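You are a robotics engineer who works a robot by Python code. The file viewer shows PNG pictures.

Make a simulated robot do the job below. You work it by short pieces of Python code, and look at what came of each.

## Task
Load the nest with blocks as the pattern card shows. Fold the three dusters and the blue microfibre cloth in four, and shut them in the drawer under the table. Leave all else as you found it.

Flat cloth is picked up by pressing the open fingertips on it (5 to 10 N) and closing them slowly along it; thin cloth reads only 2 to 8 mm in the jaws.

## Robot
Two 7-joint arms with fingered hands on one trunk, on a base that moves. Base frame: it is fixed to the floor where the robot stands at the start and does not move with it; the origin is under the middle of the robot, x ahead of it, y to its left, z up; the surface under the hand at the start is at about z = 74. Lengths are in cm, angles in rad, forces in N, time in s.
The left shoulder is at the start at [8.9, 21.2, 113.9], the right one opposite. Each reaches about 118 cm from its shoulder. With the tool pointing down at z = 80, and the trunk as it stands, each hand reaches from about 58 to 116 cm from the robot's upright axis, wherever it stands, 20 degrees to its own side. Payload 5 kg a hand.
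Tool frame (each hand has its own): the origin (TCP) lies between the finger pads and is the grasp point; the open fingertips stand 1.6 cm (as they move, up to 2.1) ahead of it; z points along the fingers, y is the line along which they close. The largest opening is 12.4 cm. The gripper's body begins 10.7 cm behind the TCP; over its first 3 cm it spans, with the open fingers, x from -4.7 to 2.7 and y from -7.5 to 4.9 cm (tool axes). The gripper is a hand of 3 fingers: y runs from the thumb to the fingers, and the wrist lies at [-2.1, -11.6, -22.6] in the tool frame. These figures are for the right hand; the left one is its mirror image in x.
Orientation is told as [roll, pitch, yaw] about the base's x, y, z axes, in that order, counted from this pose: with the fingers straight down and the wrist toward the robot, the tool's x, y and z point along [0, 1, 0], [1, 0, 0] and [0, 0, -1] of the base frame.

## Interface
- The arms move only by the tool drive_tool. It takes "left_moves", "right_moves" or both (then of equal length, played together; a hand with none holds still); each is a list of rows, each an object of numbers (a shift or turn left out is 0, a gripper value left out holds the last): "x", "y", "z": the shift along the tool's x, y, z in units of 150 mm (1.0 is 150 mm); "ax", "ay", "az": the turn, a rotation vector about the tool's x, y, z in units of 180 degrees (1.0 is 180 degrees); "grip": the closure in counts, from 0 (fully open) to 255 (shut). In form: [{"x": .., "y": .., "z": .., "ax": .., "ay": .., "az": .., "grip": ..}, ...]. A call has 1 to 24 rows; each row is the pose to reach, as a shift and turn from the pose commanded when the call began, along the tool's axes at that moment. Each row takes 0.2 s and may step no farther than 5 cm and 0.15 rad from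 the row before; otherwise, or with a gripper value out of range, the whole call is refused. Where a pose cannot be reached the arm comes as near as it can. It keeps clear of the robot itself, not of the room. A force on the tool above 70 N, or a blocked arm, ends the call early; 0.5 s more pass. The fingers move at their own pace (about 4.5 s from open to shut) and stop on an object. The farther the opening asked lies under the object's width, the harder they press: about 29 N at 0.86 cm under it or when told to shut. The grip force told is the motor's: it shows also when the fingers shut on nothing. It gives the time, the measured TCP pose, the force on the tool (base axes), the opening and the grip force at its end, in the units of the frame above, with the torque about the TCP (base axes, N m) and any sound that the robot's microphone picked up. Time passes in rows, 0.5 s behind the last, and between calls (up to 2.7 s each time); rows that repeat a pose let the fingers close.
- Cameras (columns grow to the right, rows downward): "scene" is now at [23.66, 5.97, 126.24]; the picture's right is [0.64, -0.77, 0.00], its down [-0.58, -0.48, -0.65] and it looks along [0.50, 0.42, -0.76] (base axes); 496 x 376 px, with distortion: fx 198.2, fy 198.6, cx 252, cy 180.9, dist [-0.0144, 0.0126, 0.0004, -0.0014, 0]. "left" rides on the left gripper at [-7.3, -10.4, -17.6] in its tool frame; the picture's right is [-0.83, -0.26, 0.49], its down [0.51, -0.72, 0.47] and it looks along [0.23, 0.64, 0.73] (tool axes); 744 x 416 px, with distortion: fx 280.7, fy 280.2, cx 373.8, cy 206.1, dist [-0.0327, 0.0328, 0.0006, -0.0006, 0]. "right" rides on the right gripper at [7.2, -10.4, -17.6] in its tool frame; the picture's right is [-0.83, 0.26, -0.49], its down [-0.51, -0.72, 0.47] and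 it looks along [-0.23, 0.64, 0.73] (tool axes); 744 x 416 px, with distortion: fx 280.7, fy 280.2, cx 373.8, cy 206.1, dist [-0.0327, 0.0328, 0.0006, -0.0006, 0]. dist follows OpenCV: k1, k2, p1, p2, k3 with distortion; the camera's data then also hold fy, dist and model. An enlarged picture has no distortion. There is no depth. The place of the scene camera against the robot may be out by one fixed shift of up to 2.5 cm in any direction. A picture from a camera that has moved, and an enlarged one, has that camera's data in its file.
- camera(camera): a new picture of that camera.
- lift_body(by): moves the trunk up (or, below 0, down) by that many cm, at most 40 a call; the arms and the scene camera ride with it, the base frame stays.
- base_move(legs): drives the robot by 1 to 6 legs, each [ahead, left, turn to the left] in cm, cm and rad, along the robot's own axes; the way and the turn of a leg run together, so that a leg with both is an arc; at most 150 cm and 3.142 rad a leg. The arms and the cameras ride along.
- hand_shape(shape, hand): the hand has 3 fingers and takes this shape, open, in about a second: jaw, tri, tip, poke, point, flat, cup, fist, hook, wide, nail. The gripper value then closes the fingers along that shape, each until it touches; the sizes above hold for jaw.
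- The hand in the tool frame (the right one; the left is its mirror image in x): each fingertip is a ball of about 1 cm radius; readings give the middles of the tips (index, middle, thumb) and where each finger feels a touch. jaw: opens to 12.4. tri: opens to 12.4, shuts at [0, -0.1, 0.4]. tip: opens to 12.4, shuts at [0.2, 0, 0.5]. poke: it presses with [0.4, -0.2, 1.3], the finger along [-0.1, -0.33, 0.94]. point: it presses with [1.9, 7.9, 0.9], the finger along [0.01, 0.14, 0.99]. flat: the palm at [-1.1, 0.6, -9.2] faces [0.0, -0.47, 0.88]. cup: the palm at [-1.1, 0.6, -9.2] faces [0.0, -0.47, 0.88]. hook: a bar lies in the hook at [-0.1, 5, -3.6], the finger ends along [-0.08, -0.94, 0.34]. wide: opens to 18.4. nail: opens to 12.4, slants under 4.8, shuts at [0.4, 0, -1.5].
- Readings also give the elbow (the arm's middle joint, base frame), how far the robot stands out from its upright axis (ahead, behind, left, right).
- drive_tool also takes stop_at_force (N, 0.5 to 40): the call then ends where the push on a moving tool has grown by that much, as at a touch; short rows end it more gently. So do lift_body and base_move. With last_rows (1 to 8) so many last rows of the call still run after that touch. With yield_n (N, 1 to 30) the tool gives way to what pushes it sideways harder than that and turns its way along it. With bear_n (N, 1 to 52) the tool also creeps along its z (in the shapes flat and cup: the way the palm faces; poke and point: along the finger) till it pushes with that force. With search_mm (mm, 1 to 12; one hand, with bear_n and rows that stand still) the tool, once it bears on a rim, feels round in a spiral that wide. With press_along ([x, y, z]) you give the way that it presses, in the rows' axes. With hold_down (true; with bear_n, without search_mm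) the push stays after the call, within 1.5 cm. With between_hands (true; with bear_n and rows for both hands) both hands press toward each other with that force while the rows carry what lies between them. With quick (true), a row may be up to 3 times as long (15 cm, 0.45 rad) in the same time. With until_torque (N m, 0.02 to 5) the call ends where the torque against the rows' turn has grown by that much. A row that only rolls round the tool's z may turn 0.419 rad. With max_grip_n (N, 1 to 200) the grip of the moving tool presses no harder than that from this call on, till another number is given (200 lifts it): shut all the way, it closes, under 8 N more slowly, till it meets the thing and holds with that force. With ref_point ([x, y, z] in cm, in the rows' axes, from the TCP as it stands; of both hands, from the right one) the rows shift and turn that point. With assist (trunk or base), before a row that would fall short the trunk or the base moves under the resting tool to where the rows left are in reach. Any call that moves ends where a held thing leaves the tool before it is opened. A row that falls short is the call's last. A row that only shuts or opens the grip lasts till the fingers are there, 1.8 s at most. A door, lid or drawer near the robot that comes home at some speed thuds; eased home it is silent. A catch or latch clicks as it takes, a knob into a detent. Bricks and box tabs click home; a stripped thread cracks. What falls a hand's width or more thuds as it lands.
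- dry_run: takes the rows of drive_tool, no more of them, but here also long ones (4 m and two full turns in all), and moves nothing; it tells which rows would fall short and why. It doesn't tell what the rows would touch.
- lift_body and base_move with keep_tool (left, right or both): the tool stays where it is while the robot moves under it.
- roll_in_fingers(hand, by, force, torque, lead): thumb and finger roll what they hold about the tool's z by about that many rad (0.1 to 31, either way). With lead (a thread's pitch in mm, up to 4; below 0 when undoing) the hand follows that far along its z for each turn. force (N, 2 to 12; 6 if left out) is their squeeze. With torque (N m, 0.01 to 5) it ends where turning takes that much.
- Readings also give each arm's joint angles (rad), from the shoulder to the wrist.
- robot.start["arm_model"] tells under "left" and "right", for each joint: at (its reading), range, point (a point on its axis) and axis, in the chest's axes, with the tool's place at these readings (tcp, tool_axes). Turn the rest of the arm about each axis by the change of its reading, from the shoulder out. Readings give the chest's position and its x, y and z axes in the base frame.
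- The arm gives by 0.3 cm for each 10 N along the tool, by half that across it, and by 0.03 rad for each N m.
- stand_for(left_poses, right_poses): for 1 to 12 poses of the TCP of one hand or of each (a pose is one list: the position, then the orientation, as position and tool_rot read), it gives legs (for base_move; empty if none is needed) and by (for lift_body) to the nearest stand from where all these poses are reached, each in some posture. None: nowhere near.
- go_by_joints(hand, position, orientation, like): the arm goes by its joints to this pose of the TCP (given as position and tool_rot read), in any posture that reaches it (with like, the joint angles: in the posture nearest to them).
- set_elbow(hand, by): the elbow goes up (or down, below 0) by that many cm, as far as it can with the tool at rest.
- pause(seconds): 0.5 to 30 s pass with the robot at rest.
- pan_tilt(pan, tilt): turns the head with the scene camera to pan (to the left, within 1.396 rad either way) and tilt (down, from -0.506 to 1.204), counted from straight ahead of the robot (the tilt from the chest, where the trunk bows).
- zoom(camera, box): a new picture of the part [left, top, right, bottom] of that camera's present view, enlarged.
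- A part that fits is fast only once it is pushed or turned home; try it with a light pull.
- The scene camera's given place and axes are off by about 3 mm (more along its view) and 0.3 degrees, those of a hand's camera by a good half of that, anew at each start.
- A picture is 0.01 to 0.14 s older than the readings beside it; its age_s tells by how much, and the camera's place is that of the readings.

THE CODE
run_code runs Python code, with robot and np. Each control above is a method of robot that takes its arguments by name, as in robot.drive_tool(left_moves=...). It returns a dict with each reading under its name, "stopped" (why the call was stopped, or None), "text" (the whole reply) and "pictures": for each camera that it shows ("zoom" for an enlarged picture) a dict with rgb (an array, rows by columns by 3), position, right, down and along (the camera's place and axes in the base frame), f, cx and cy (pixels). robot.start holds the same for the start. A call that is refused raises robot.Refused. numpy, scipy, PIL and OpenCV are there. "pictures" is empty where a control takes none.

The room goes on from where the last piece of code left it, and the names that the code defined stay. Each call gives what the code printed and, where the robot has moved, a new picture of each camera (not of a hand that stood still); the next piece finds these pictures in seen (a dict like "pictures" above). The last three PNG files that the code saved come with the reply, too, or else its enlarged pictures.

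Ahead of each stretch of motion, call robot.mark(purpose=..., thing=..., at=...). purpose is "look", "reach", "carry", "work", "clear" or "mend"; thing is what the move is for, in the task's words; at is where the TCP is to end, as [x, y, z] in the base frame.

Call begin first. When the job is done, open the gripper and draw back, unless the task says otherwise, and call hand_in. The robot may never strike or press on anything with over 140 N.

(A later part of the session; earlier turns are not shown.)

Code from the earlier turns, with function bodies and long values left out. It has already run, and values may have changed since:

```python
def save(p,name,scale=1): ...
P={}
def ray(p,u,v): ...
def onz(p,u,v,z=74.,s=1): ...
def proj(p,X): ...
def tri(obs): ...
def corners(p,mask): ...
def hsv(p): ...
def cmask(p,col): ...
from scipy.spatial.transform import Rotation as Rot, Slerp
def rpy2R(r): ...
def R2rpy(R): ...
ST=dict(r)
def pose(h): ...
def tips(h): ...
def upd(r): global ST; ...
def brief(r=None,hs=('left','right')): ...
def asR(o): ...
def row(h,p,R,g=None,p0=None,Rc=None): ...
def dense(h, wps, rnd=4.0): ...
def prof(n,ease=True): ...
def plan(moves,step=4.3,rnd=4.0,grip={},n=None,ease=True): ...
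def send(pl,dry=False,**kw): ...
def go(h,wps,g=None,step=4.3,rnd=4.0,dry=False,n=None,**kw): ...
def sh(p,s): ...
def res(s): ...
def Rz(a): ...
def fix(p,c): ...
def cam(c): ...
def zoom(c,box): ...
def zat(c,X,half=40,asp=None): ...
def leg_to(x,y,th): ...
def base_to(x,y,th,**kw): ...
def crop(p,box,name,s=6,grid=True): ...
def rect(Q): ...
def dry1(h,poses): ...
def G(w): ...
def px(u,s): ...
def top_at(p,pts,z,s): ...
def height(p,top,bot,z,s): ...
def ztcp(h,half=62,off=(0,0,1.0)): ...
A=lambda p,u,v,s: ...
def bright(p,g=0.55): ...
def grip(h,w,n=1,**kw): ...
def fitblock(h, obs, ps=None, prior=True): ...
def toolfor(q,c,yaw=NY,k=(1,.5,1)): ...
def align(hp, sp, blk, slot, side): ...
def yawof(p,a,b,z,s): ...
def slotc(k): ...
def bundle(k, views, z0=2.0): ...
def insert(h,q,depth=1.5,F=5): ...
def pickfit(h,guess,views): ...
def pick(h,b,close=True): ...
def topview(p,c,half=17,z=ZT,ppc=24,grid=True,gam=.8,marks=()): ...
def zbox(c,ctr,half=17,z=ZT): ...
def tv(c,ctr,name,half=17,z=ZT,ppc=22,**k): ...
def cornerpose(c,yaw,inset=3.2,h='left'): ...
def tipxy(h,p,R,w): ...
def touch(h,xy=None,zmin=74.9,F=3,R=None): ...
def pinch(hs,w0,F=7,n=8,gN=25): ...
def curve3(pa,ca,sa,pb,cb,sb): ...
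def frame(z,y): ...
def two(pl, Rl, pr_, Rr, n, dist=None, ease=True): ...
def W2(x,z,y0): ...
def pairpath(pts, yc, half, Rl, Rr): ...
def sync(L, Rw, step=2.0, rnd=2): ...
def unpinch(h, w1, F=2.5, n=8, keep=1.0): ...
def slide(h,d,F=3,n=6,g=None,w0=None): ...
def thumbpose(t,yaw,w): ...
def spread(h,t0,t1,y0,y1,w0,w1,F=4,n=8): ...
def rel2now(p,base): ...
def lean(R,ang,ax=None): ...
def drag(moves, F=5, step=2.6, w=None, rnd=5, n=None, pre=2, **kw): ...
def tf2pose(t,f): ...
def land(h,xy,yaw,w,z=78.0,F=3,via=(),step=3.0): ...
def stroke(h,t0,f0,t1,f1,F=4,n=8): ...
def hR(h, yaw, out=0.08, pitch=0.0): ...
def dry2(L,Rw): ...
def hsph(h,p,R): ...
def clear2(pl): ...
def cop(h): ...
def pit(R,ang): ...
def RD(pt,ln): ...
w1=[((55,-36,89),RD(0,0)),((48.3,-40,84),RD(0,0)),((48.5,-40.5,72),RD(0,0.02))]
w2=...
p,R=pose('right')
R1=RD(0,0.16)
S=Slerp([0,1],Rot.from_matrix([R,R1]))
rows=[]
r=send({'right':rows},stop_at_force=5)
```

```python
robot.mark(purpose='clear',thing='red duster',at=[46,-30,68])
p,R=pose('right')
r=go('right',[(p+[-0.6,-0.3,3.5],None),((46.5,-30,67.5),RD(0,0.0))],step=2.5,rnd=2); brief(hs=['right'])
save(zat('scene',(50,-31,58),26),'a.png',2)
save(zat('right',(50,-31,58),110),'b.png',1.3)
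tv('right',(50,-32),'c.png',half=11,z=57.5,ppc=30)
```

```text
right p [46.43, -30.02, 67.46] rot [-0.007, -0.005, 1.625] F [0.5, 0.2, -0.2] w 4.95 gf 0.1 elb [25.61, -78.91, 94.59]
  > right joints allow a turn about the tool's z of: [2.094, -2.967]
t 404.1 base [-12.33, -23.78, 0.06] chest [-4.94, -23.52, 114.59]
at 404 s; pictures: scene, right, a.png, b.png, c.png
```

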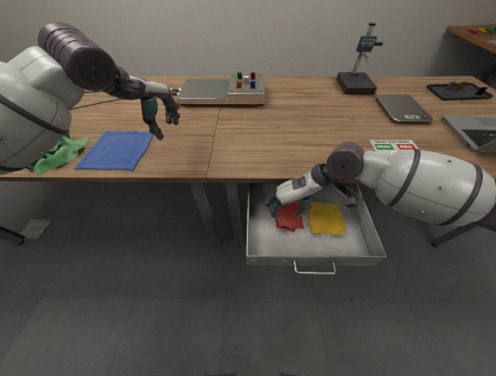

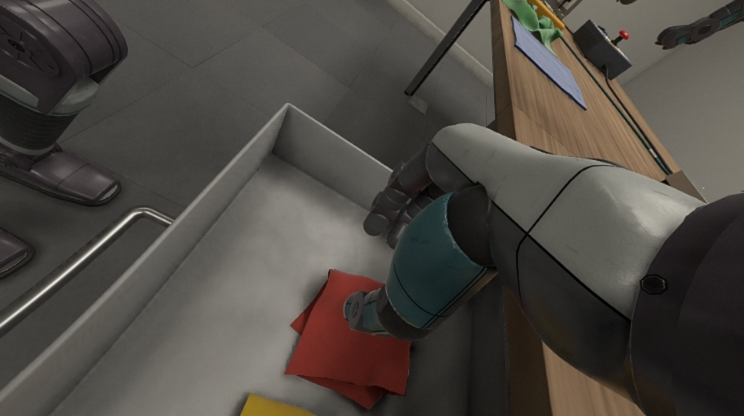

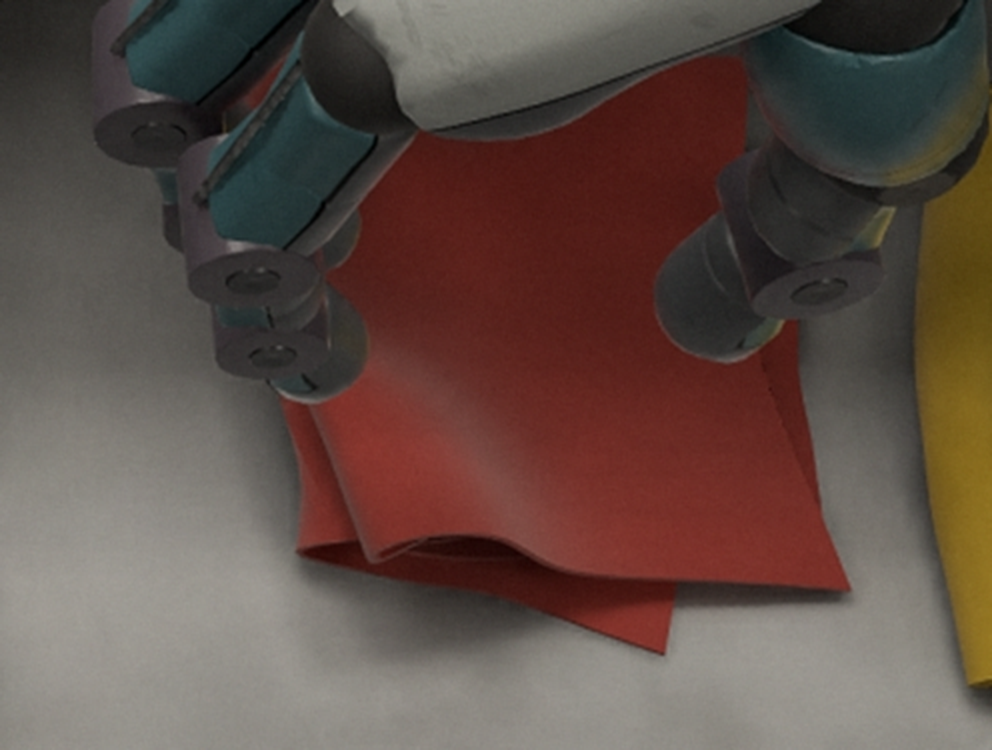

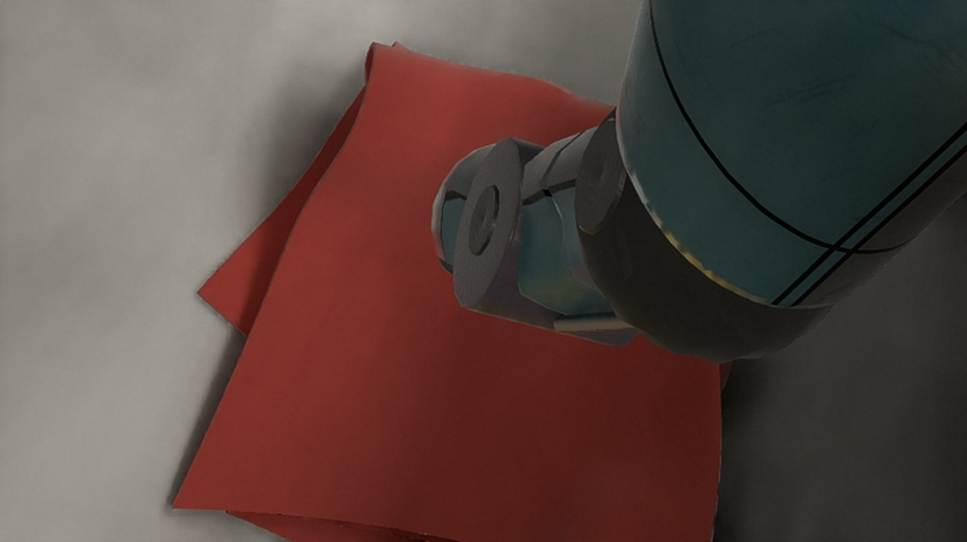

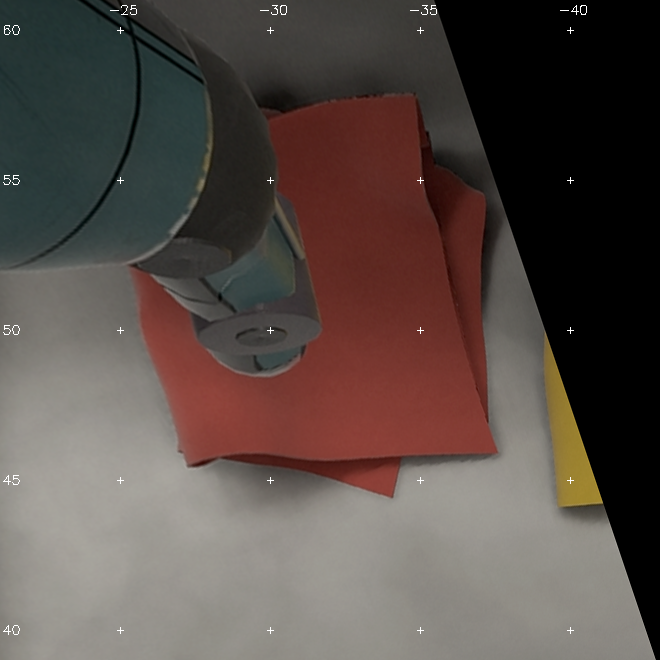

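```python
ps=zat('scene',(50,-31,58),26); pr=zat('right',(50,-31,58),110); pr2=cam('right')
for nm,a,b in [('U tip',(372,560),(374,43)),('B tip',(297,552),(397,42)),('bottom corner',(665,654),(197,292)),('top corner',(850,590),(173,508))]:
    print(nm,tri([(ps,px(a[0],2),px(a[1],2)),(pr,px(b[0],1.3),px(b[1],1.3))]))
uv=proj(pr2,(57.8,-34.9,57.5))[0]
print('far top',tri([(ps,px(745,2),px(58,2)),(pr2,*uv)]))
z=zat('right',(56,-36,58),45); save(bright(z,.7),'a.png',1.3)
z=zat('scene',(46.5,-31,58),14); save(bright(z,.7),'b.png',2)
```

```text
U tip (array([ 45.033, -28.358,  59.695]), [0.022795455858358626, 0.022795455858357495])
B tip (array([ 45.931, -27.146,  57.963]), [0.04015458188886828, 0.040154581888881186])
bottom corner (array([ 44.431, -34.092,  57.609]), [0.030635867136427877, 0.030635867136420997])
top corner (array([ 45.852, -37.649,  57.845]), [0.002870472437985181, 0.002870472437989489])
far top (array([ 55.203, -35.8  ,  61.598]), [0.11193839295266075, 0.11193839295266357])
at 404 s; pictures: a.png, b.png
```

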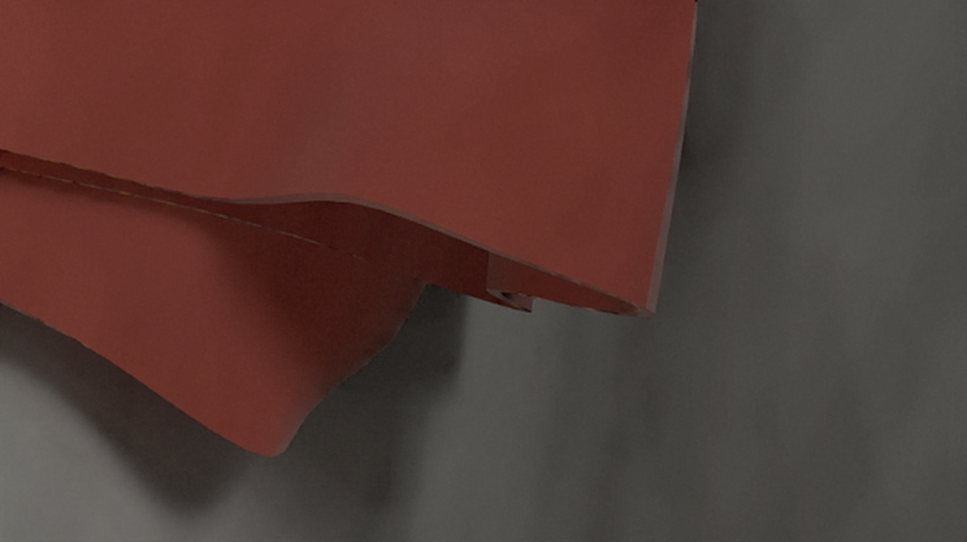

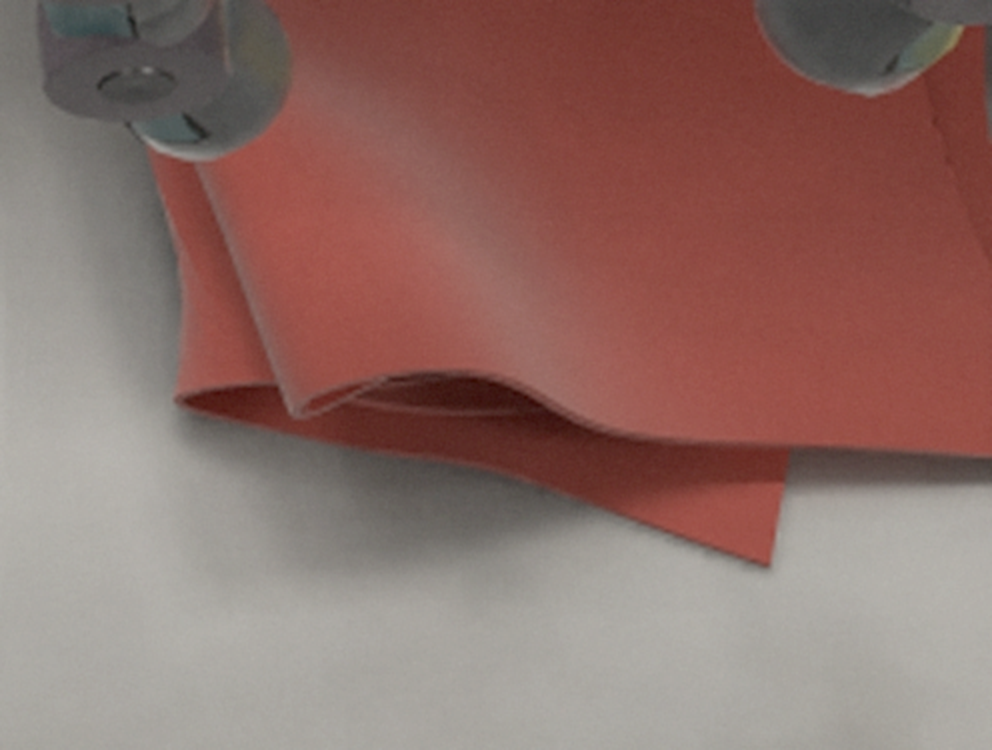

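```python
Rp=RD(-0.02,0.42)
tg=np.array([54.6,-31.2,59.2]); up=np.array([0,0,1.])
print(Rp.round(2), (tg+np.array([[.85,3.6,.45],[-1.6,3.7,.5],[0,-3.7,.35]])@Rp.T).round(1))
def tabclear(h,p,R,w=5):
    # least gap between the hand's outline and the table's front edge
    s=1 if h=='right' else -1; pts=[]
    for x in(-4.7,2.7):
        for y in(-7.5,4.9):
            for z in(-10.7,-13.7): pts.append((s*x,y,z))
    for x in(-3.7,3.1):
        for y in(-w/2-2.2,w/2+3):
            for z in(-3,-6,-9): pts.append((s*x,y,z))
    for x in(-6.6,2.4):
        for y in (-16,-7): pts.append((s*x,y,-22.6)); pts.append((s*x*.85,y*.8+2,-18))
    Q=np.array(p)+np.array(pts)@np.array(R).T; e=56.3-(Q[:,1]+36)*0.055
    dx=np.maximum(e-Q[:,0],0); dz=np.maximum(np.maximum(71.5-Q[:,2],Q[:,2]-74.2),0)
    return float(np.hypot(dx,dz).min())
w=[((50.5,-31,65),RD(-0.02,0.3)),(tg+[-0.6,0,4.2],Rp)]
for q,Rq in w+[(tg+[0,0,2],Rp),(tg,Rp)]: print(round(tabclear('right',q,Rq),1))
print(dry1('right',w+[(tg,Rp)]))
```

```text
[[-0.91 -0.06  0.41]
 [-0.05  1.    0.04]
 [-0.41  0.02 -0.91]] [[ 53.8 -27.6  58.5]
 [ 56.  -27.4  59.5]
 [ 55.  -34.9  58.8]]
3.7
1.5
1.5
1.6
every row is in reach
at 404 s; pictures: scene
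```

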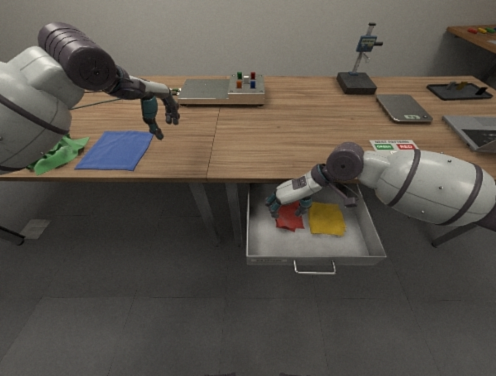

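```python
Rp=RD(-0.08,0.45); tg=np.array([55.0,-31.2,59.2])
robot.mark(purpose='mend',thing='red duster',at=list(tg))
r=go('right',[((50,-31,65.5),RD(-0.05,0.3)),((52.8,-31.2,63.2),Rp),((54.4,-31.2,60.6),Rp)],g=G(5.2),step=2.4,rnd=1.5)
r=go('right',[(tg+[0.1,0,-0.7],Rp)],n=6,stop_at_force=4); brief(hs=['right'])
dn=list(map(float,Rp.T@np.array([0,0,-1.])))
r=upd(robot.drive_tool(right_moves=[dict()]*7,bear_n=10,press_along=dn)); brief(hs=['right']); print(tips('right'))
save(bright(zat('right',(54,-33,58),110),.75),'a.png',1.3)
p,R=pose('right')
r=go('right',[(p+[-0.5,0,2.5],None),((48,-30.5,66.5),RD(0,0.1))],step=2.6,rnd=1.5)
ps=zat('scene',(52,-32,58),26); pr=zat('right',(54,-34,58),80)
save(bright(ps,.75),'b.png',2); save(bright(pr,.75),'c.png',1.3)
```

```text
STOPPED: stopped in row 6 (right hand): the force on the tool changed by as much as was asked; the commanded pose now lies on the row's line, as far along as the tool got
right p [54.99, -31.24, 59.14] rot [-0.454, -0.067, 1.656] F [0.9, 0.3, 2.7] w 4.99 gf 0.0 elb [22.6, -79.1, 91.1]
  > right joints allow a turn about the tool's z of: [1.745, -3.665]
  > stopped in row 6 (right hand): the force on the tool changed by as much as was asked; the commanded pose now lies on the row's line, as far along as the tool got
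t 408.1 base [-12.32, -23.78, 0.06] chest [-4.96, -23.51, 114.56]
right p [54.97, -31.17, 59.03] rot [-0.457, -0.065, 1.656] F [0.1, 0.1, 11.6] w 5.11 gf 0.0 elb [22.6, -79.09, 91.0]
  > left_mean force: [0.09, 0.05, 0.43]
  > right_mean force: [0.64, 0.4, 8.41]
  > right joints allow a turn about the tool's z of: [1.745, -3.665]
t 409.7 base [-12.33, -23.78, 0.06] chest [-5.01, -23.49, 114.57]
[[ 54.234 -27.663  58.422]
 [ 56.204 -27.465  59.5  ]
 [ 55.554 -34.832  58.42 ]]
at 412 s; pictures: scene, right, a.png, b.png, c.png
```

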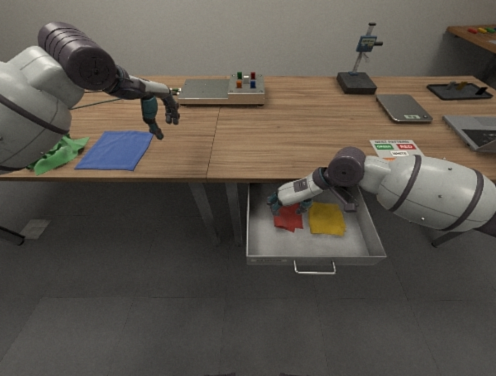

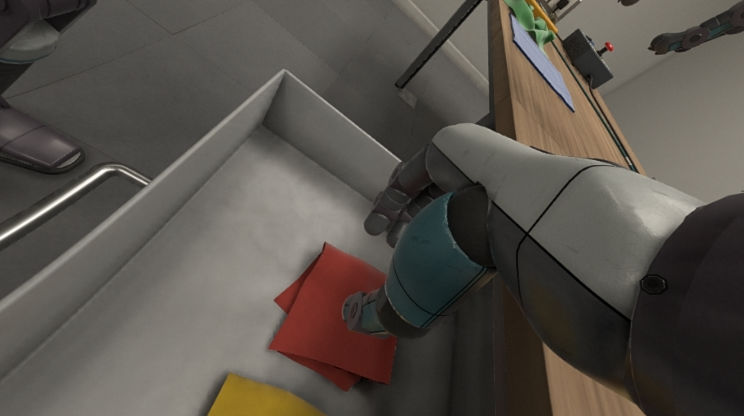

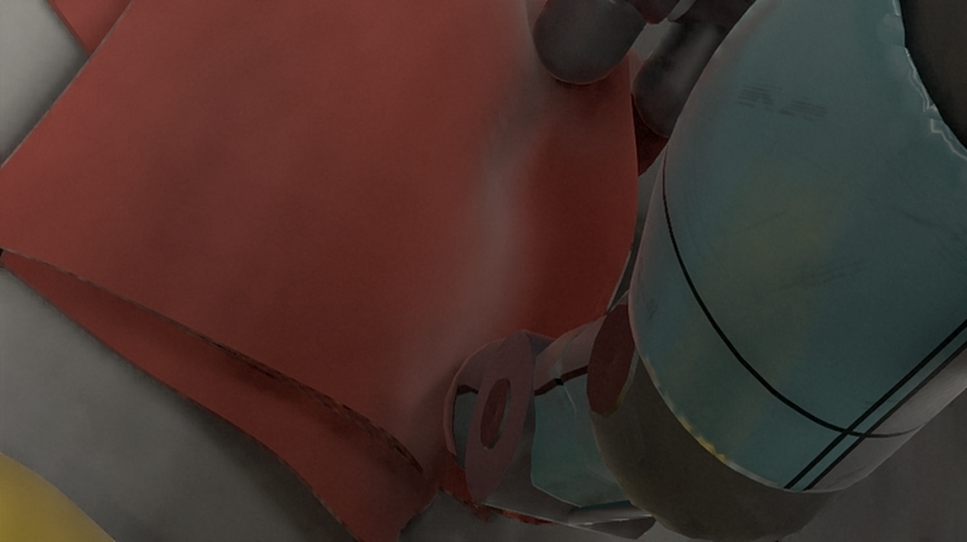

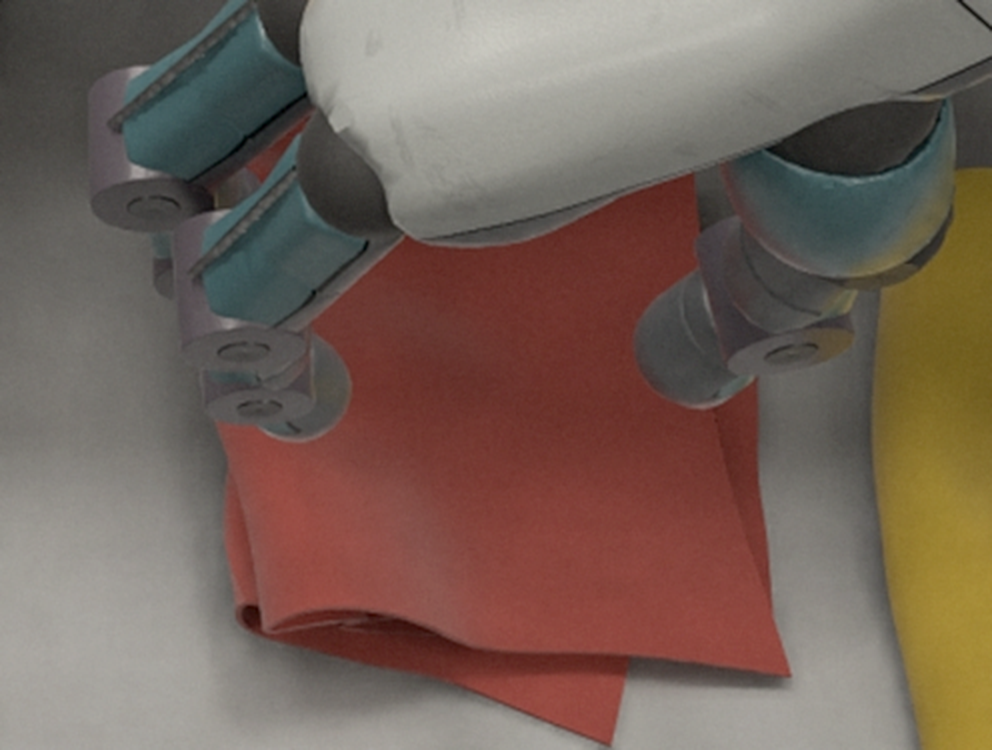

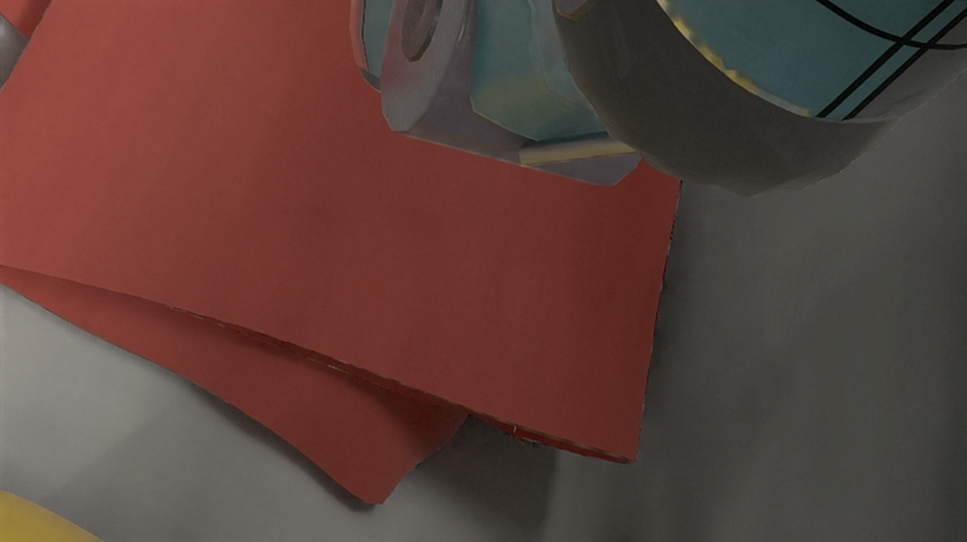

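```python
P['red_r']=pr
robot.mark(purpose='clear',thing='red duster',at=[56,-24,88])
r=go('right',[((46.5,-30,74),RD(0,0)),((48,-28,83),[0,0,1.1]),((56,-24,88),[0,0,0.25])],g=G(6),step=4.3,rnd=4); brief(hs=['right'])
ps=zat('scene',(51,-38,58),36); save(bright(ps,.75),'b.png',2); P['red_s']=ps
```

```text
right p [56.12, -24.04, 87.93] rot [0.0, 0.002, 0.25] F [0.5, 0.3, -0.5] w 5.81 gf 0.0 elb [35.59, -70.6, 99.1]
  > right joints allow a turn about the tool's z of: [1.745, -4.014]
t 414.9 base [-12.33, -23.78, 0.06] chest [-4.92, -23.52, 114.57]
at 415 s; pictures: scene, right, b.png
```

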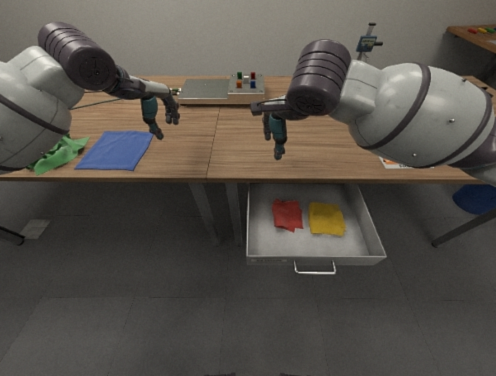

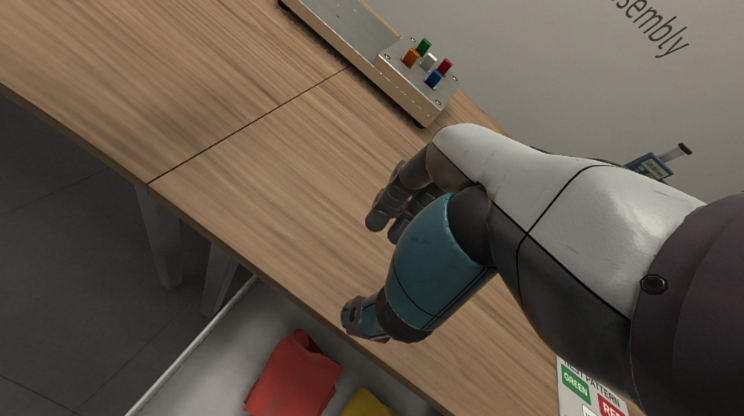

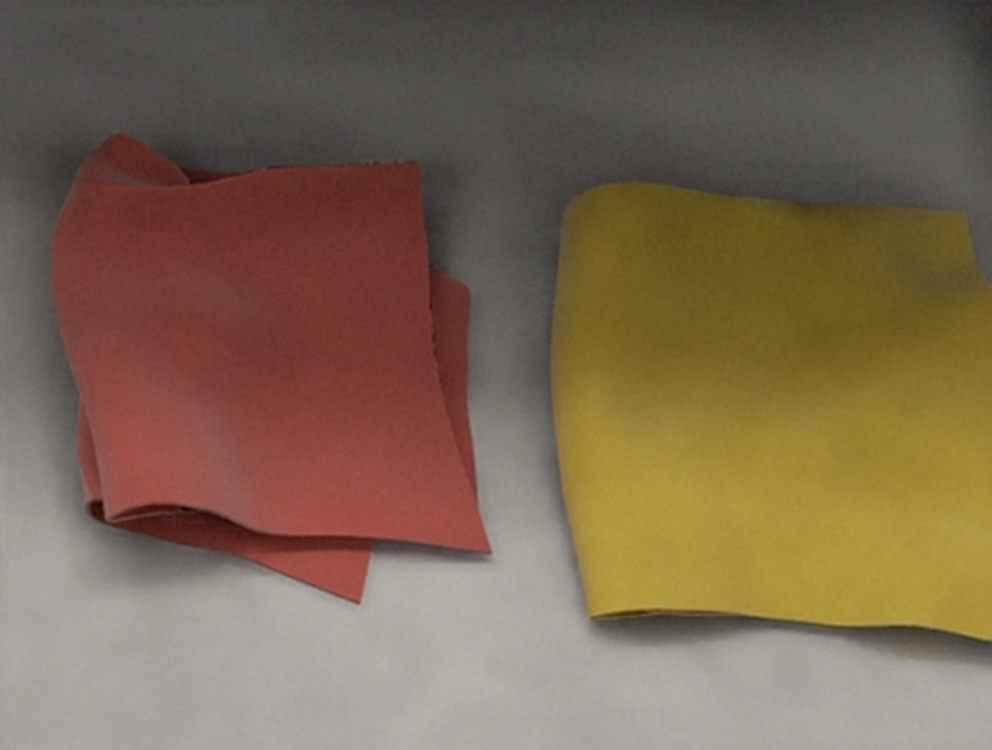

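```python
print('far top',tri([(P['red_s'],px(417,2),px(162,2)),(P['red_r'],px(636,1.3),px(460,1.3))]))
pr=zat('right',(51,-31,58),75); save(bright(pr,.75),'c.png',1.3); P['red_r2']=pr
tv('scene',(51,-39),'a.png',half=17,z=57.6,ppc=24)
```

```text
far top (array([ 56.233, -35.841,  60.191]), [0.10593564523549841, 0.10593564523552405])
at 415 s; pictures: c.png, a.png
```

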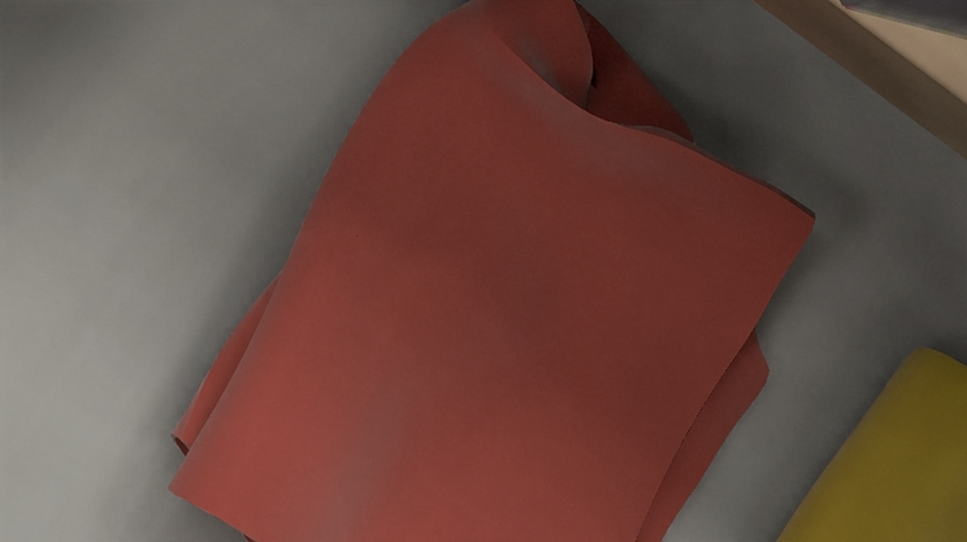

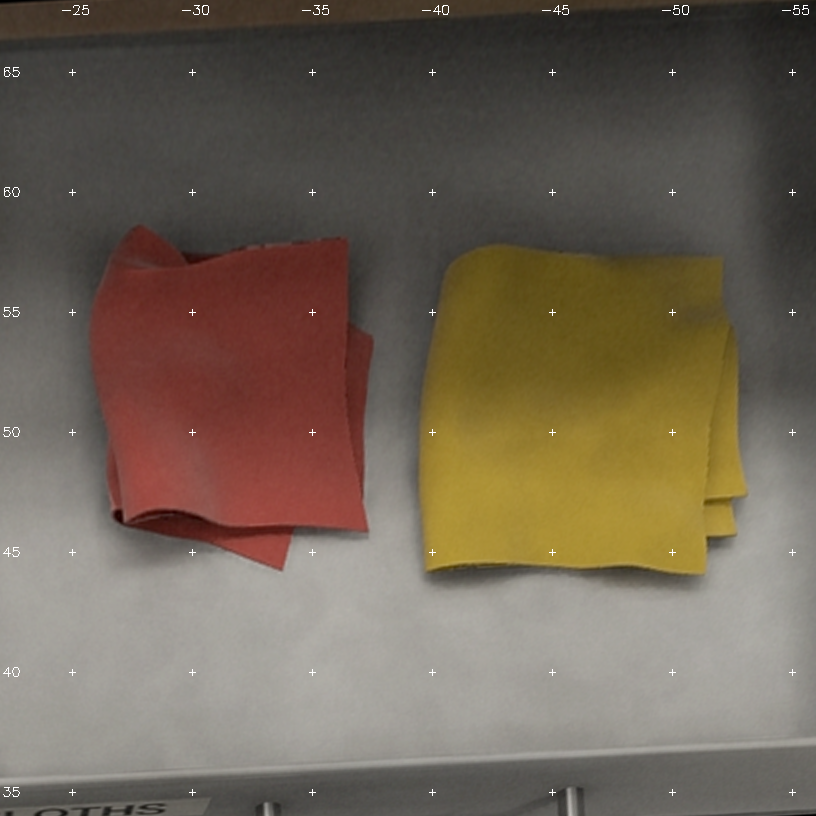

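```python
robot.mark(purpose='reach',thing='blue microfibre cloth',at=[55,12,88])
r=base_to(-13,12,0.06); brief()
tv('scene',(66,33),'a.png',half=16,ppc=24)
tv('scene',(65,56),'b.png',half=17,ppc=24)
tv('left',(68,40),'c.png',half=25,ppc=16)
```

```text
left p [61.42, 44.01, 87.93] rot [-0.004, 0.0, -0.202] F [0.2, 0.1, 0.2] w 5.26 gf 0.1 elb [16.41, 73.39, 97.11]
right p [55.5, 11.99, 87.9] rot [0.0, 0.002, 0.251] F [0.5, 0.3, -0.2] w 5.81 gf 0.1 elb [35.0, -34.7, 99.09]
t 419.0 base [-12.78, 11.89, 0.06] chest [-5.52, 12.5, 114.57]
at 419 s; pictures: scene, right, left, a.png, b.png, c.png
```

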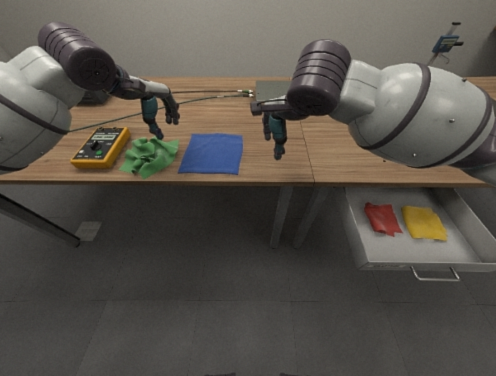

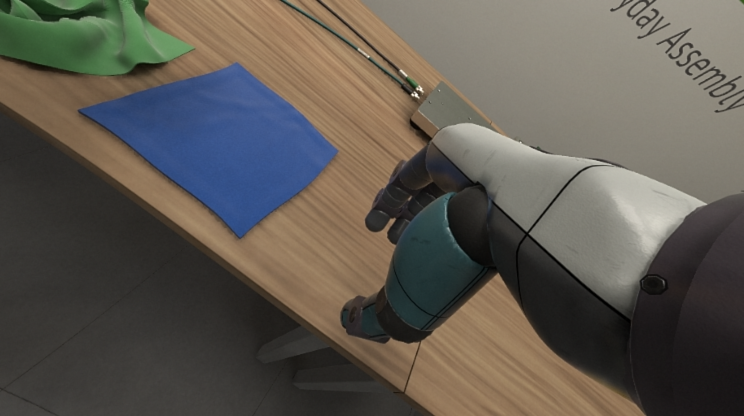

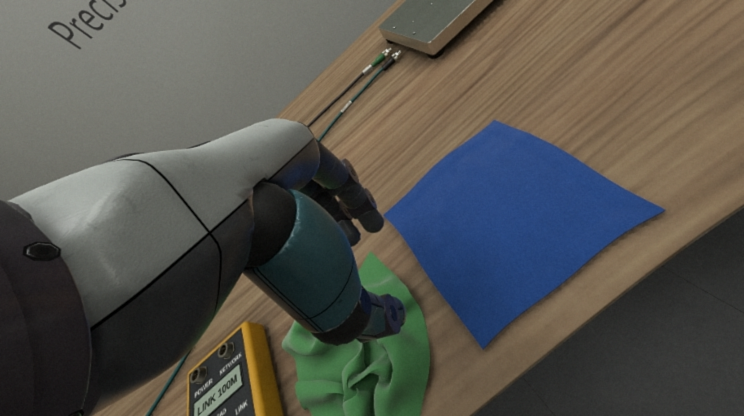

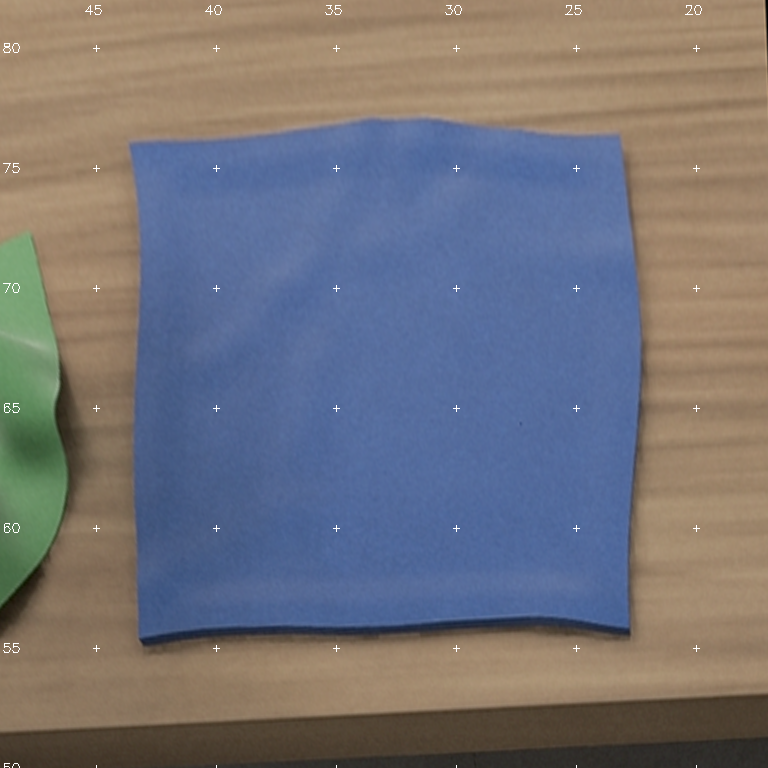

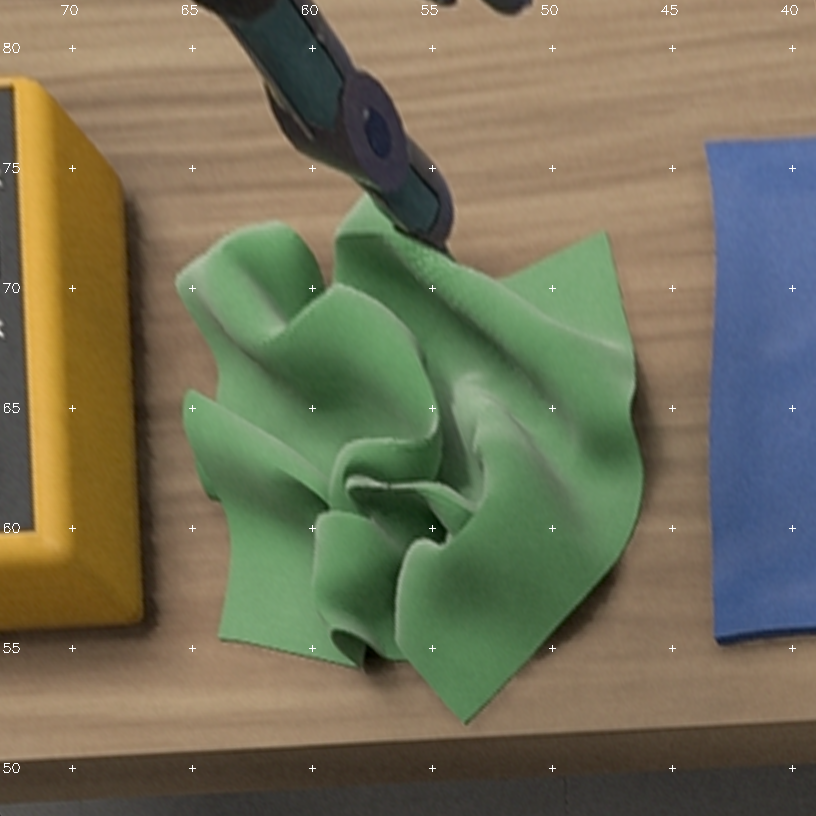

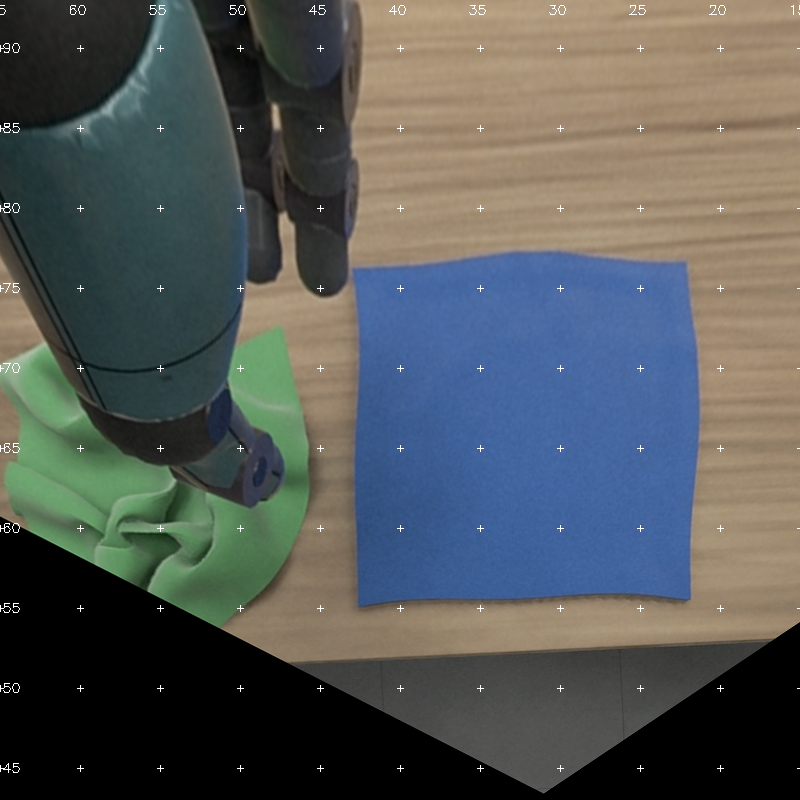

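```python
Rr=hR('right',0.015+0.1,0.125,-0.016); Rl=hR('left',0.015-0.1,0.125,-0.022)
pr_=np.array([65.9,25.5,76.35]); pl_=np.array([65.8,39.9,76.35]); u=np.array([0,0,1.])
L=[(pl_+[-0.5,1,6],Rl),(pl_+2*u,Rl)]; Rw=[(pr_+[-2,-3,6],Rr),(pr_+2*u,Rr)]
print(dry2(L+[(pl_,Rl),(pl_+[0,-5,12],Rl),(pl_+[12,-5,1],Rl)],Rw+[(pr_,Rr),(pr_+[0,-5,12],Rr),(pr_+[12,-5,1],Rr)]))
pl=plan({'left':L,'right':Rw},3.0,2.5,grip={'left':G(6.5),'right':G(6.5)}); print(clear2(pl)); assert clear2(pl).min()>0.8
robot.mark(purpose='reach',thing='blue microfibre cloth',at=list(pr_))
r=send(pl); brief(); print(tips('left'),tips('right'))
tv('right',(66,33),'a.png',half=14,ppc=24,z=74.5,marks=tips('right')[:,:2])
tv('left',(66,33),'b.png',half=14,ppc=24,z=74.5,marks=tips('left')[:,:2])
```

```text
every row is in reach
[16.4 14.1 11.5  8.8  6.3  3.7  2.   1.1]
left p [65.75, 39.82, 78.38] rot [-0.127, -0.021, -0.084] F [0.2, 0.2, 0.2] w 6.24 gf 0.1 elb [17.79, 69.51, 91.2]
right p [65.88, 25.52, 78.42] rot [0.122, -0.016, 0.117] F [0.8, 0.3, 0.0] w 6.4 gf 0.0 elb [38.9, -21.48, 93.33]
  > left joints allow a turn about the tool's z of: [3.491, -2.269]
  > right joints allow a turn about the tool's z of: [1.92, -3.84]
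t 421.1 base [-12.79, 11.89, 0.06] chest [-5.55, 12.46, 114.6]
[[69.928 38.492 78.191]
 [70.117 40.978 77.741]
 [61.482 40.273 77.915]] [[69.932 26.978 78.173]
 [70.195 24.451 77.781]
 [61.592 25.125 78.042]]
at 421 s; pictures: scene, right, left, a.png, b.png
```

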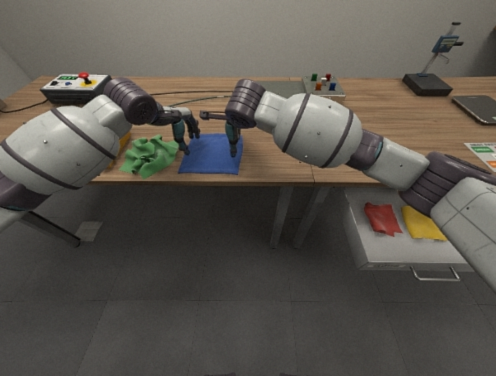

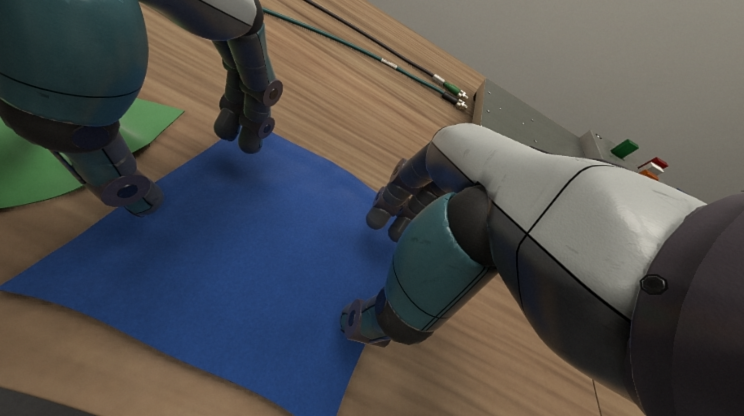

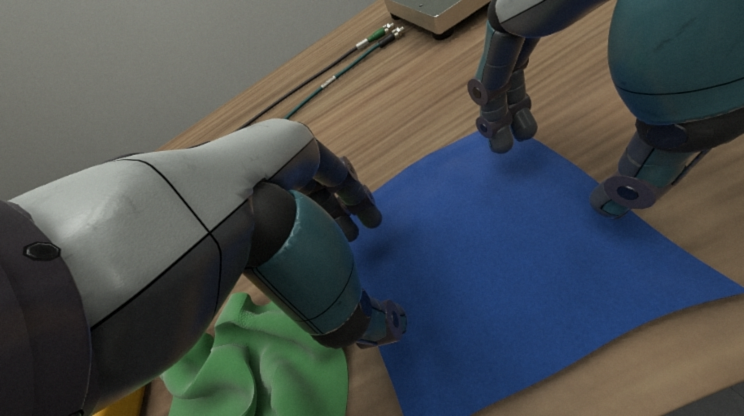

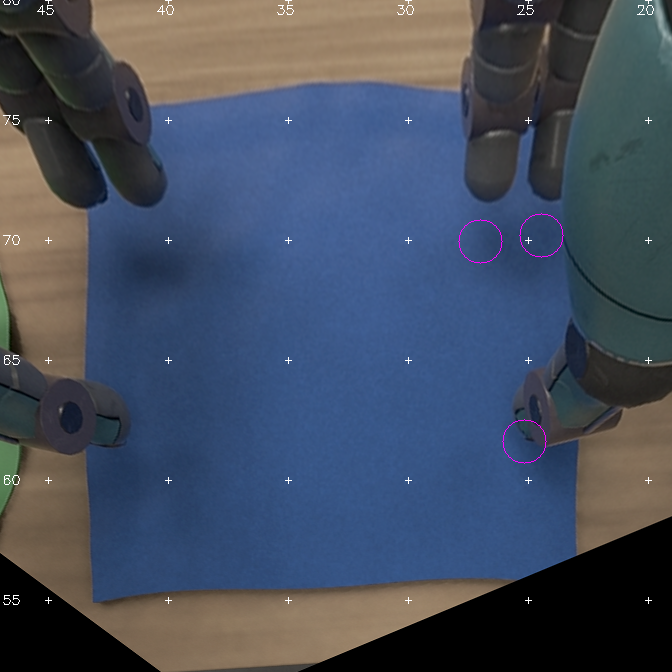

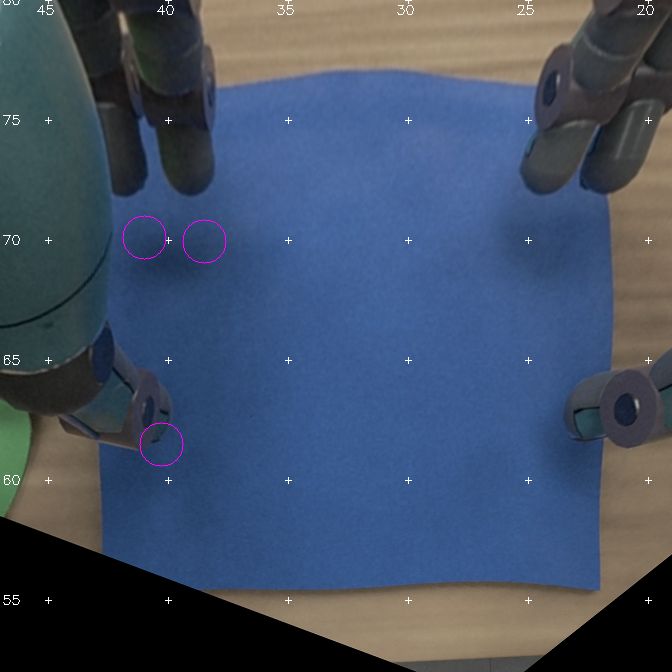

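```python
Rr=hR('right',0.115,0.125,-0.034); Rl=hR('left',-0.085,0.125,-0.026)
robot.mark(purpose='work',thing='blue microfibre cloth',at=[65.95,25.6,76])
pl=plan({'left':[((65.85,39.9,76.35),Rl)],'right':[((65.95,25.55,76.35),Rr)]},1.0,0,n=3)
r=send(pl)
T0={h:(np.array(ST[h+'_wrist_force']),np.array(ST[h+'_torque'])) for h in('left','right')}; print(T0)
r=upd(robot.drive_tool(left_moves=[dict()]*5,right_moves=[dict()]*5,bear_n=7)); brief(); print(tips('left'),tips('right'),cop('left'),cop('right'))
```

```text
{'left': (array([0.1, 0.2, 0.5]), array([ 0.  ,  0.08, -0.04])), 'right': (array([ 0.6,  0.1, -0.1]), array([0.01, 0.09, 0.03]))}
left p [65.89, 39.92, 75.86] rot [-0.117, -0.028, -0.085] F [-0.2, 1.1, 6.6] w 6.47 gf 0.0 elb [17.42, 69.2, 90.2]
right p [65.94, 25.62, 76.0] rot [0.129, -0.033, 0.108] F [0.6, -0.9, 6.3] w 6.44 gf 0.1 elb [38.08, -21.49, 91.81]
  > left_mean force: [0.17, 0.75, 4.31]
  > right_mean force: [0.84, -0.42, 4.58]
  > left joints allow a turn about the tool's z of: [3.491, -2.443]
  > right joints allow a turn about the tool's z of: [1.92, -3.84]
t 423.7 base [-12.79, 11.89, 0.06] chest [-5.64, 12.44, 114.6]
[[70.069 38.59  75.691]
 [70.238 41.037 75.311]
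 [61.542 40.248 75.461]] [[70.008 27.044 75.832]
 [70.255 24.518 75.421]
 [61.656 25.267 75.55 ]] (array([-1.5,  2. ]), np.float64(6.1)) (array([-1.1, -1.1]), np.float64(6.4))
at 424 s; pictures: scene, right, left
```

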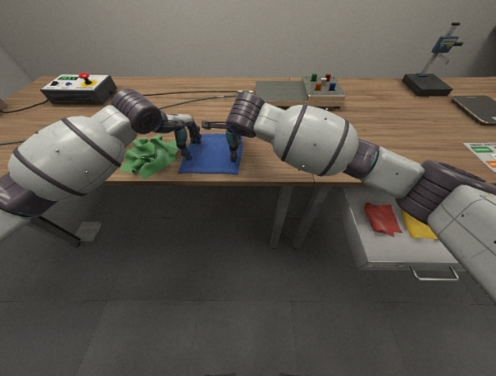

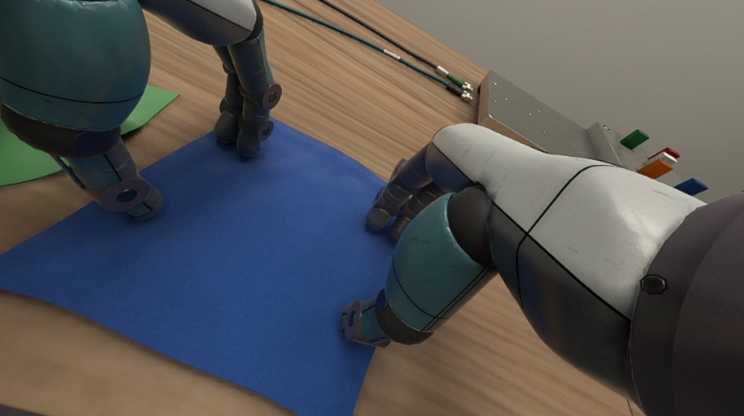

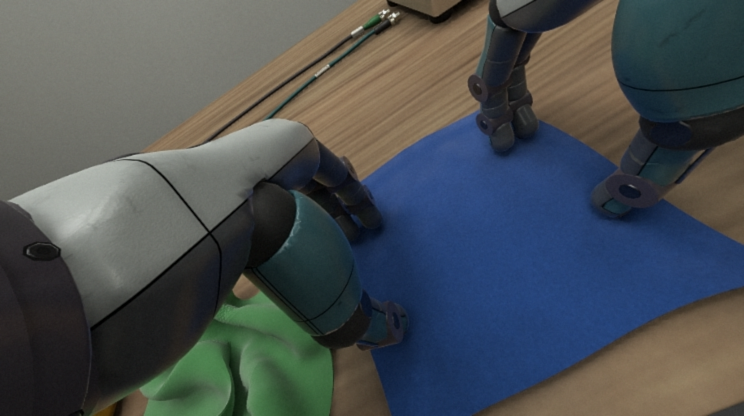

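```python
rows=[dict()]+[dict(grip=G(w)) for w in np.linspace(6.5,3.8,7)[1:]]
r=upd(robot.drive_tool(left_moves=rows,right_moves=rows,bear_n=6,max_grip_n=12)); brief(); print(cop('left'),cop('right'))
tv('scene',(66,33),'a.png',half=14,ppc=24)
save(zat('right',(66,36,76),140),'b.png',1.3)
save(zat('left',(66,29,76),140),'c.png',1.3)
```

```text
left p [65.89, 39.79, 75.74] rot [-0.117, -0.033, -0.085] F [1.3, -0.2, 5.0] w 3.24 gf 2.1 elb [17.31, 69.11, 90.1]
right p [65.99, 25.58, 75.89] rot [0.129, -0.039, 0.11] F [2.2, 0.7, 5.3] w 3.16 gf 2.2 elb [38.11, -21.6, 91.7]
  > left_mean force: [0.7, 0.15, 5.54]
  > right_mean force: [1.38, 0.16, 5.75]
  > left joints allow a turn about the tool's z of: [3.491, -2.443]
  > right joints allow a turn about the tool's z of: [1.92, -3.84]
t 426.6 base [-12.78, 11.89, 0.06] chest [-5.59, 12.45, 114.6]
(array([1.3, 2.4]), np.float64(4.5)) (array([ 2.8, -1.9]), np.float64(5.4))
at 427 s; pictures: scene, right, left, a.png, b.png, c.png
```

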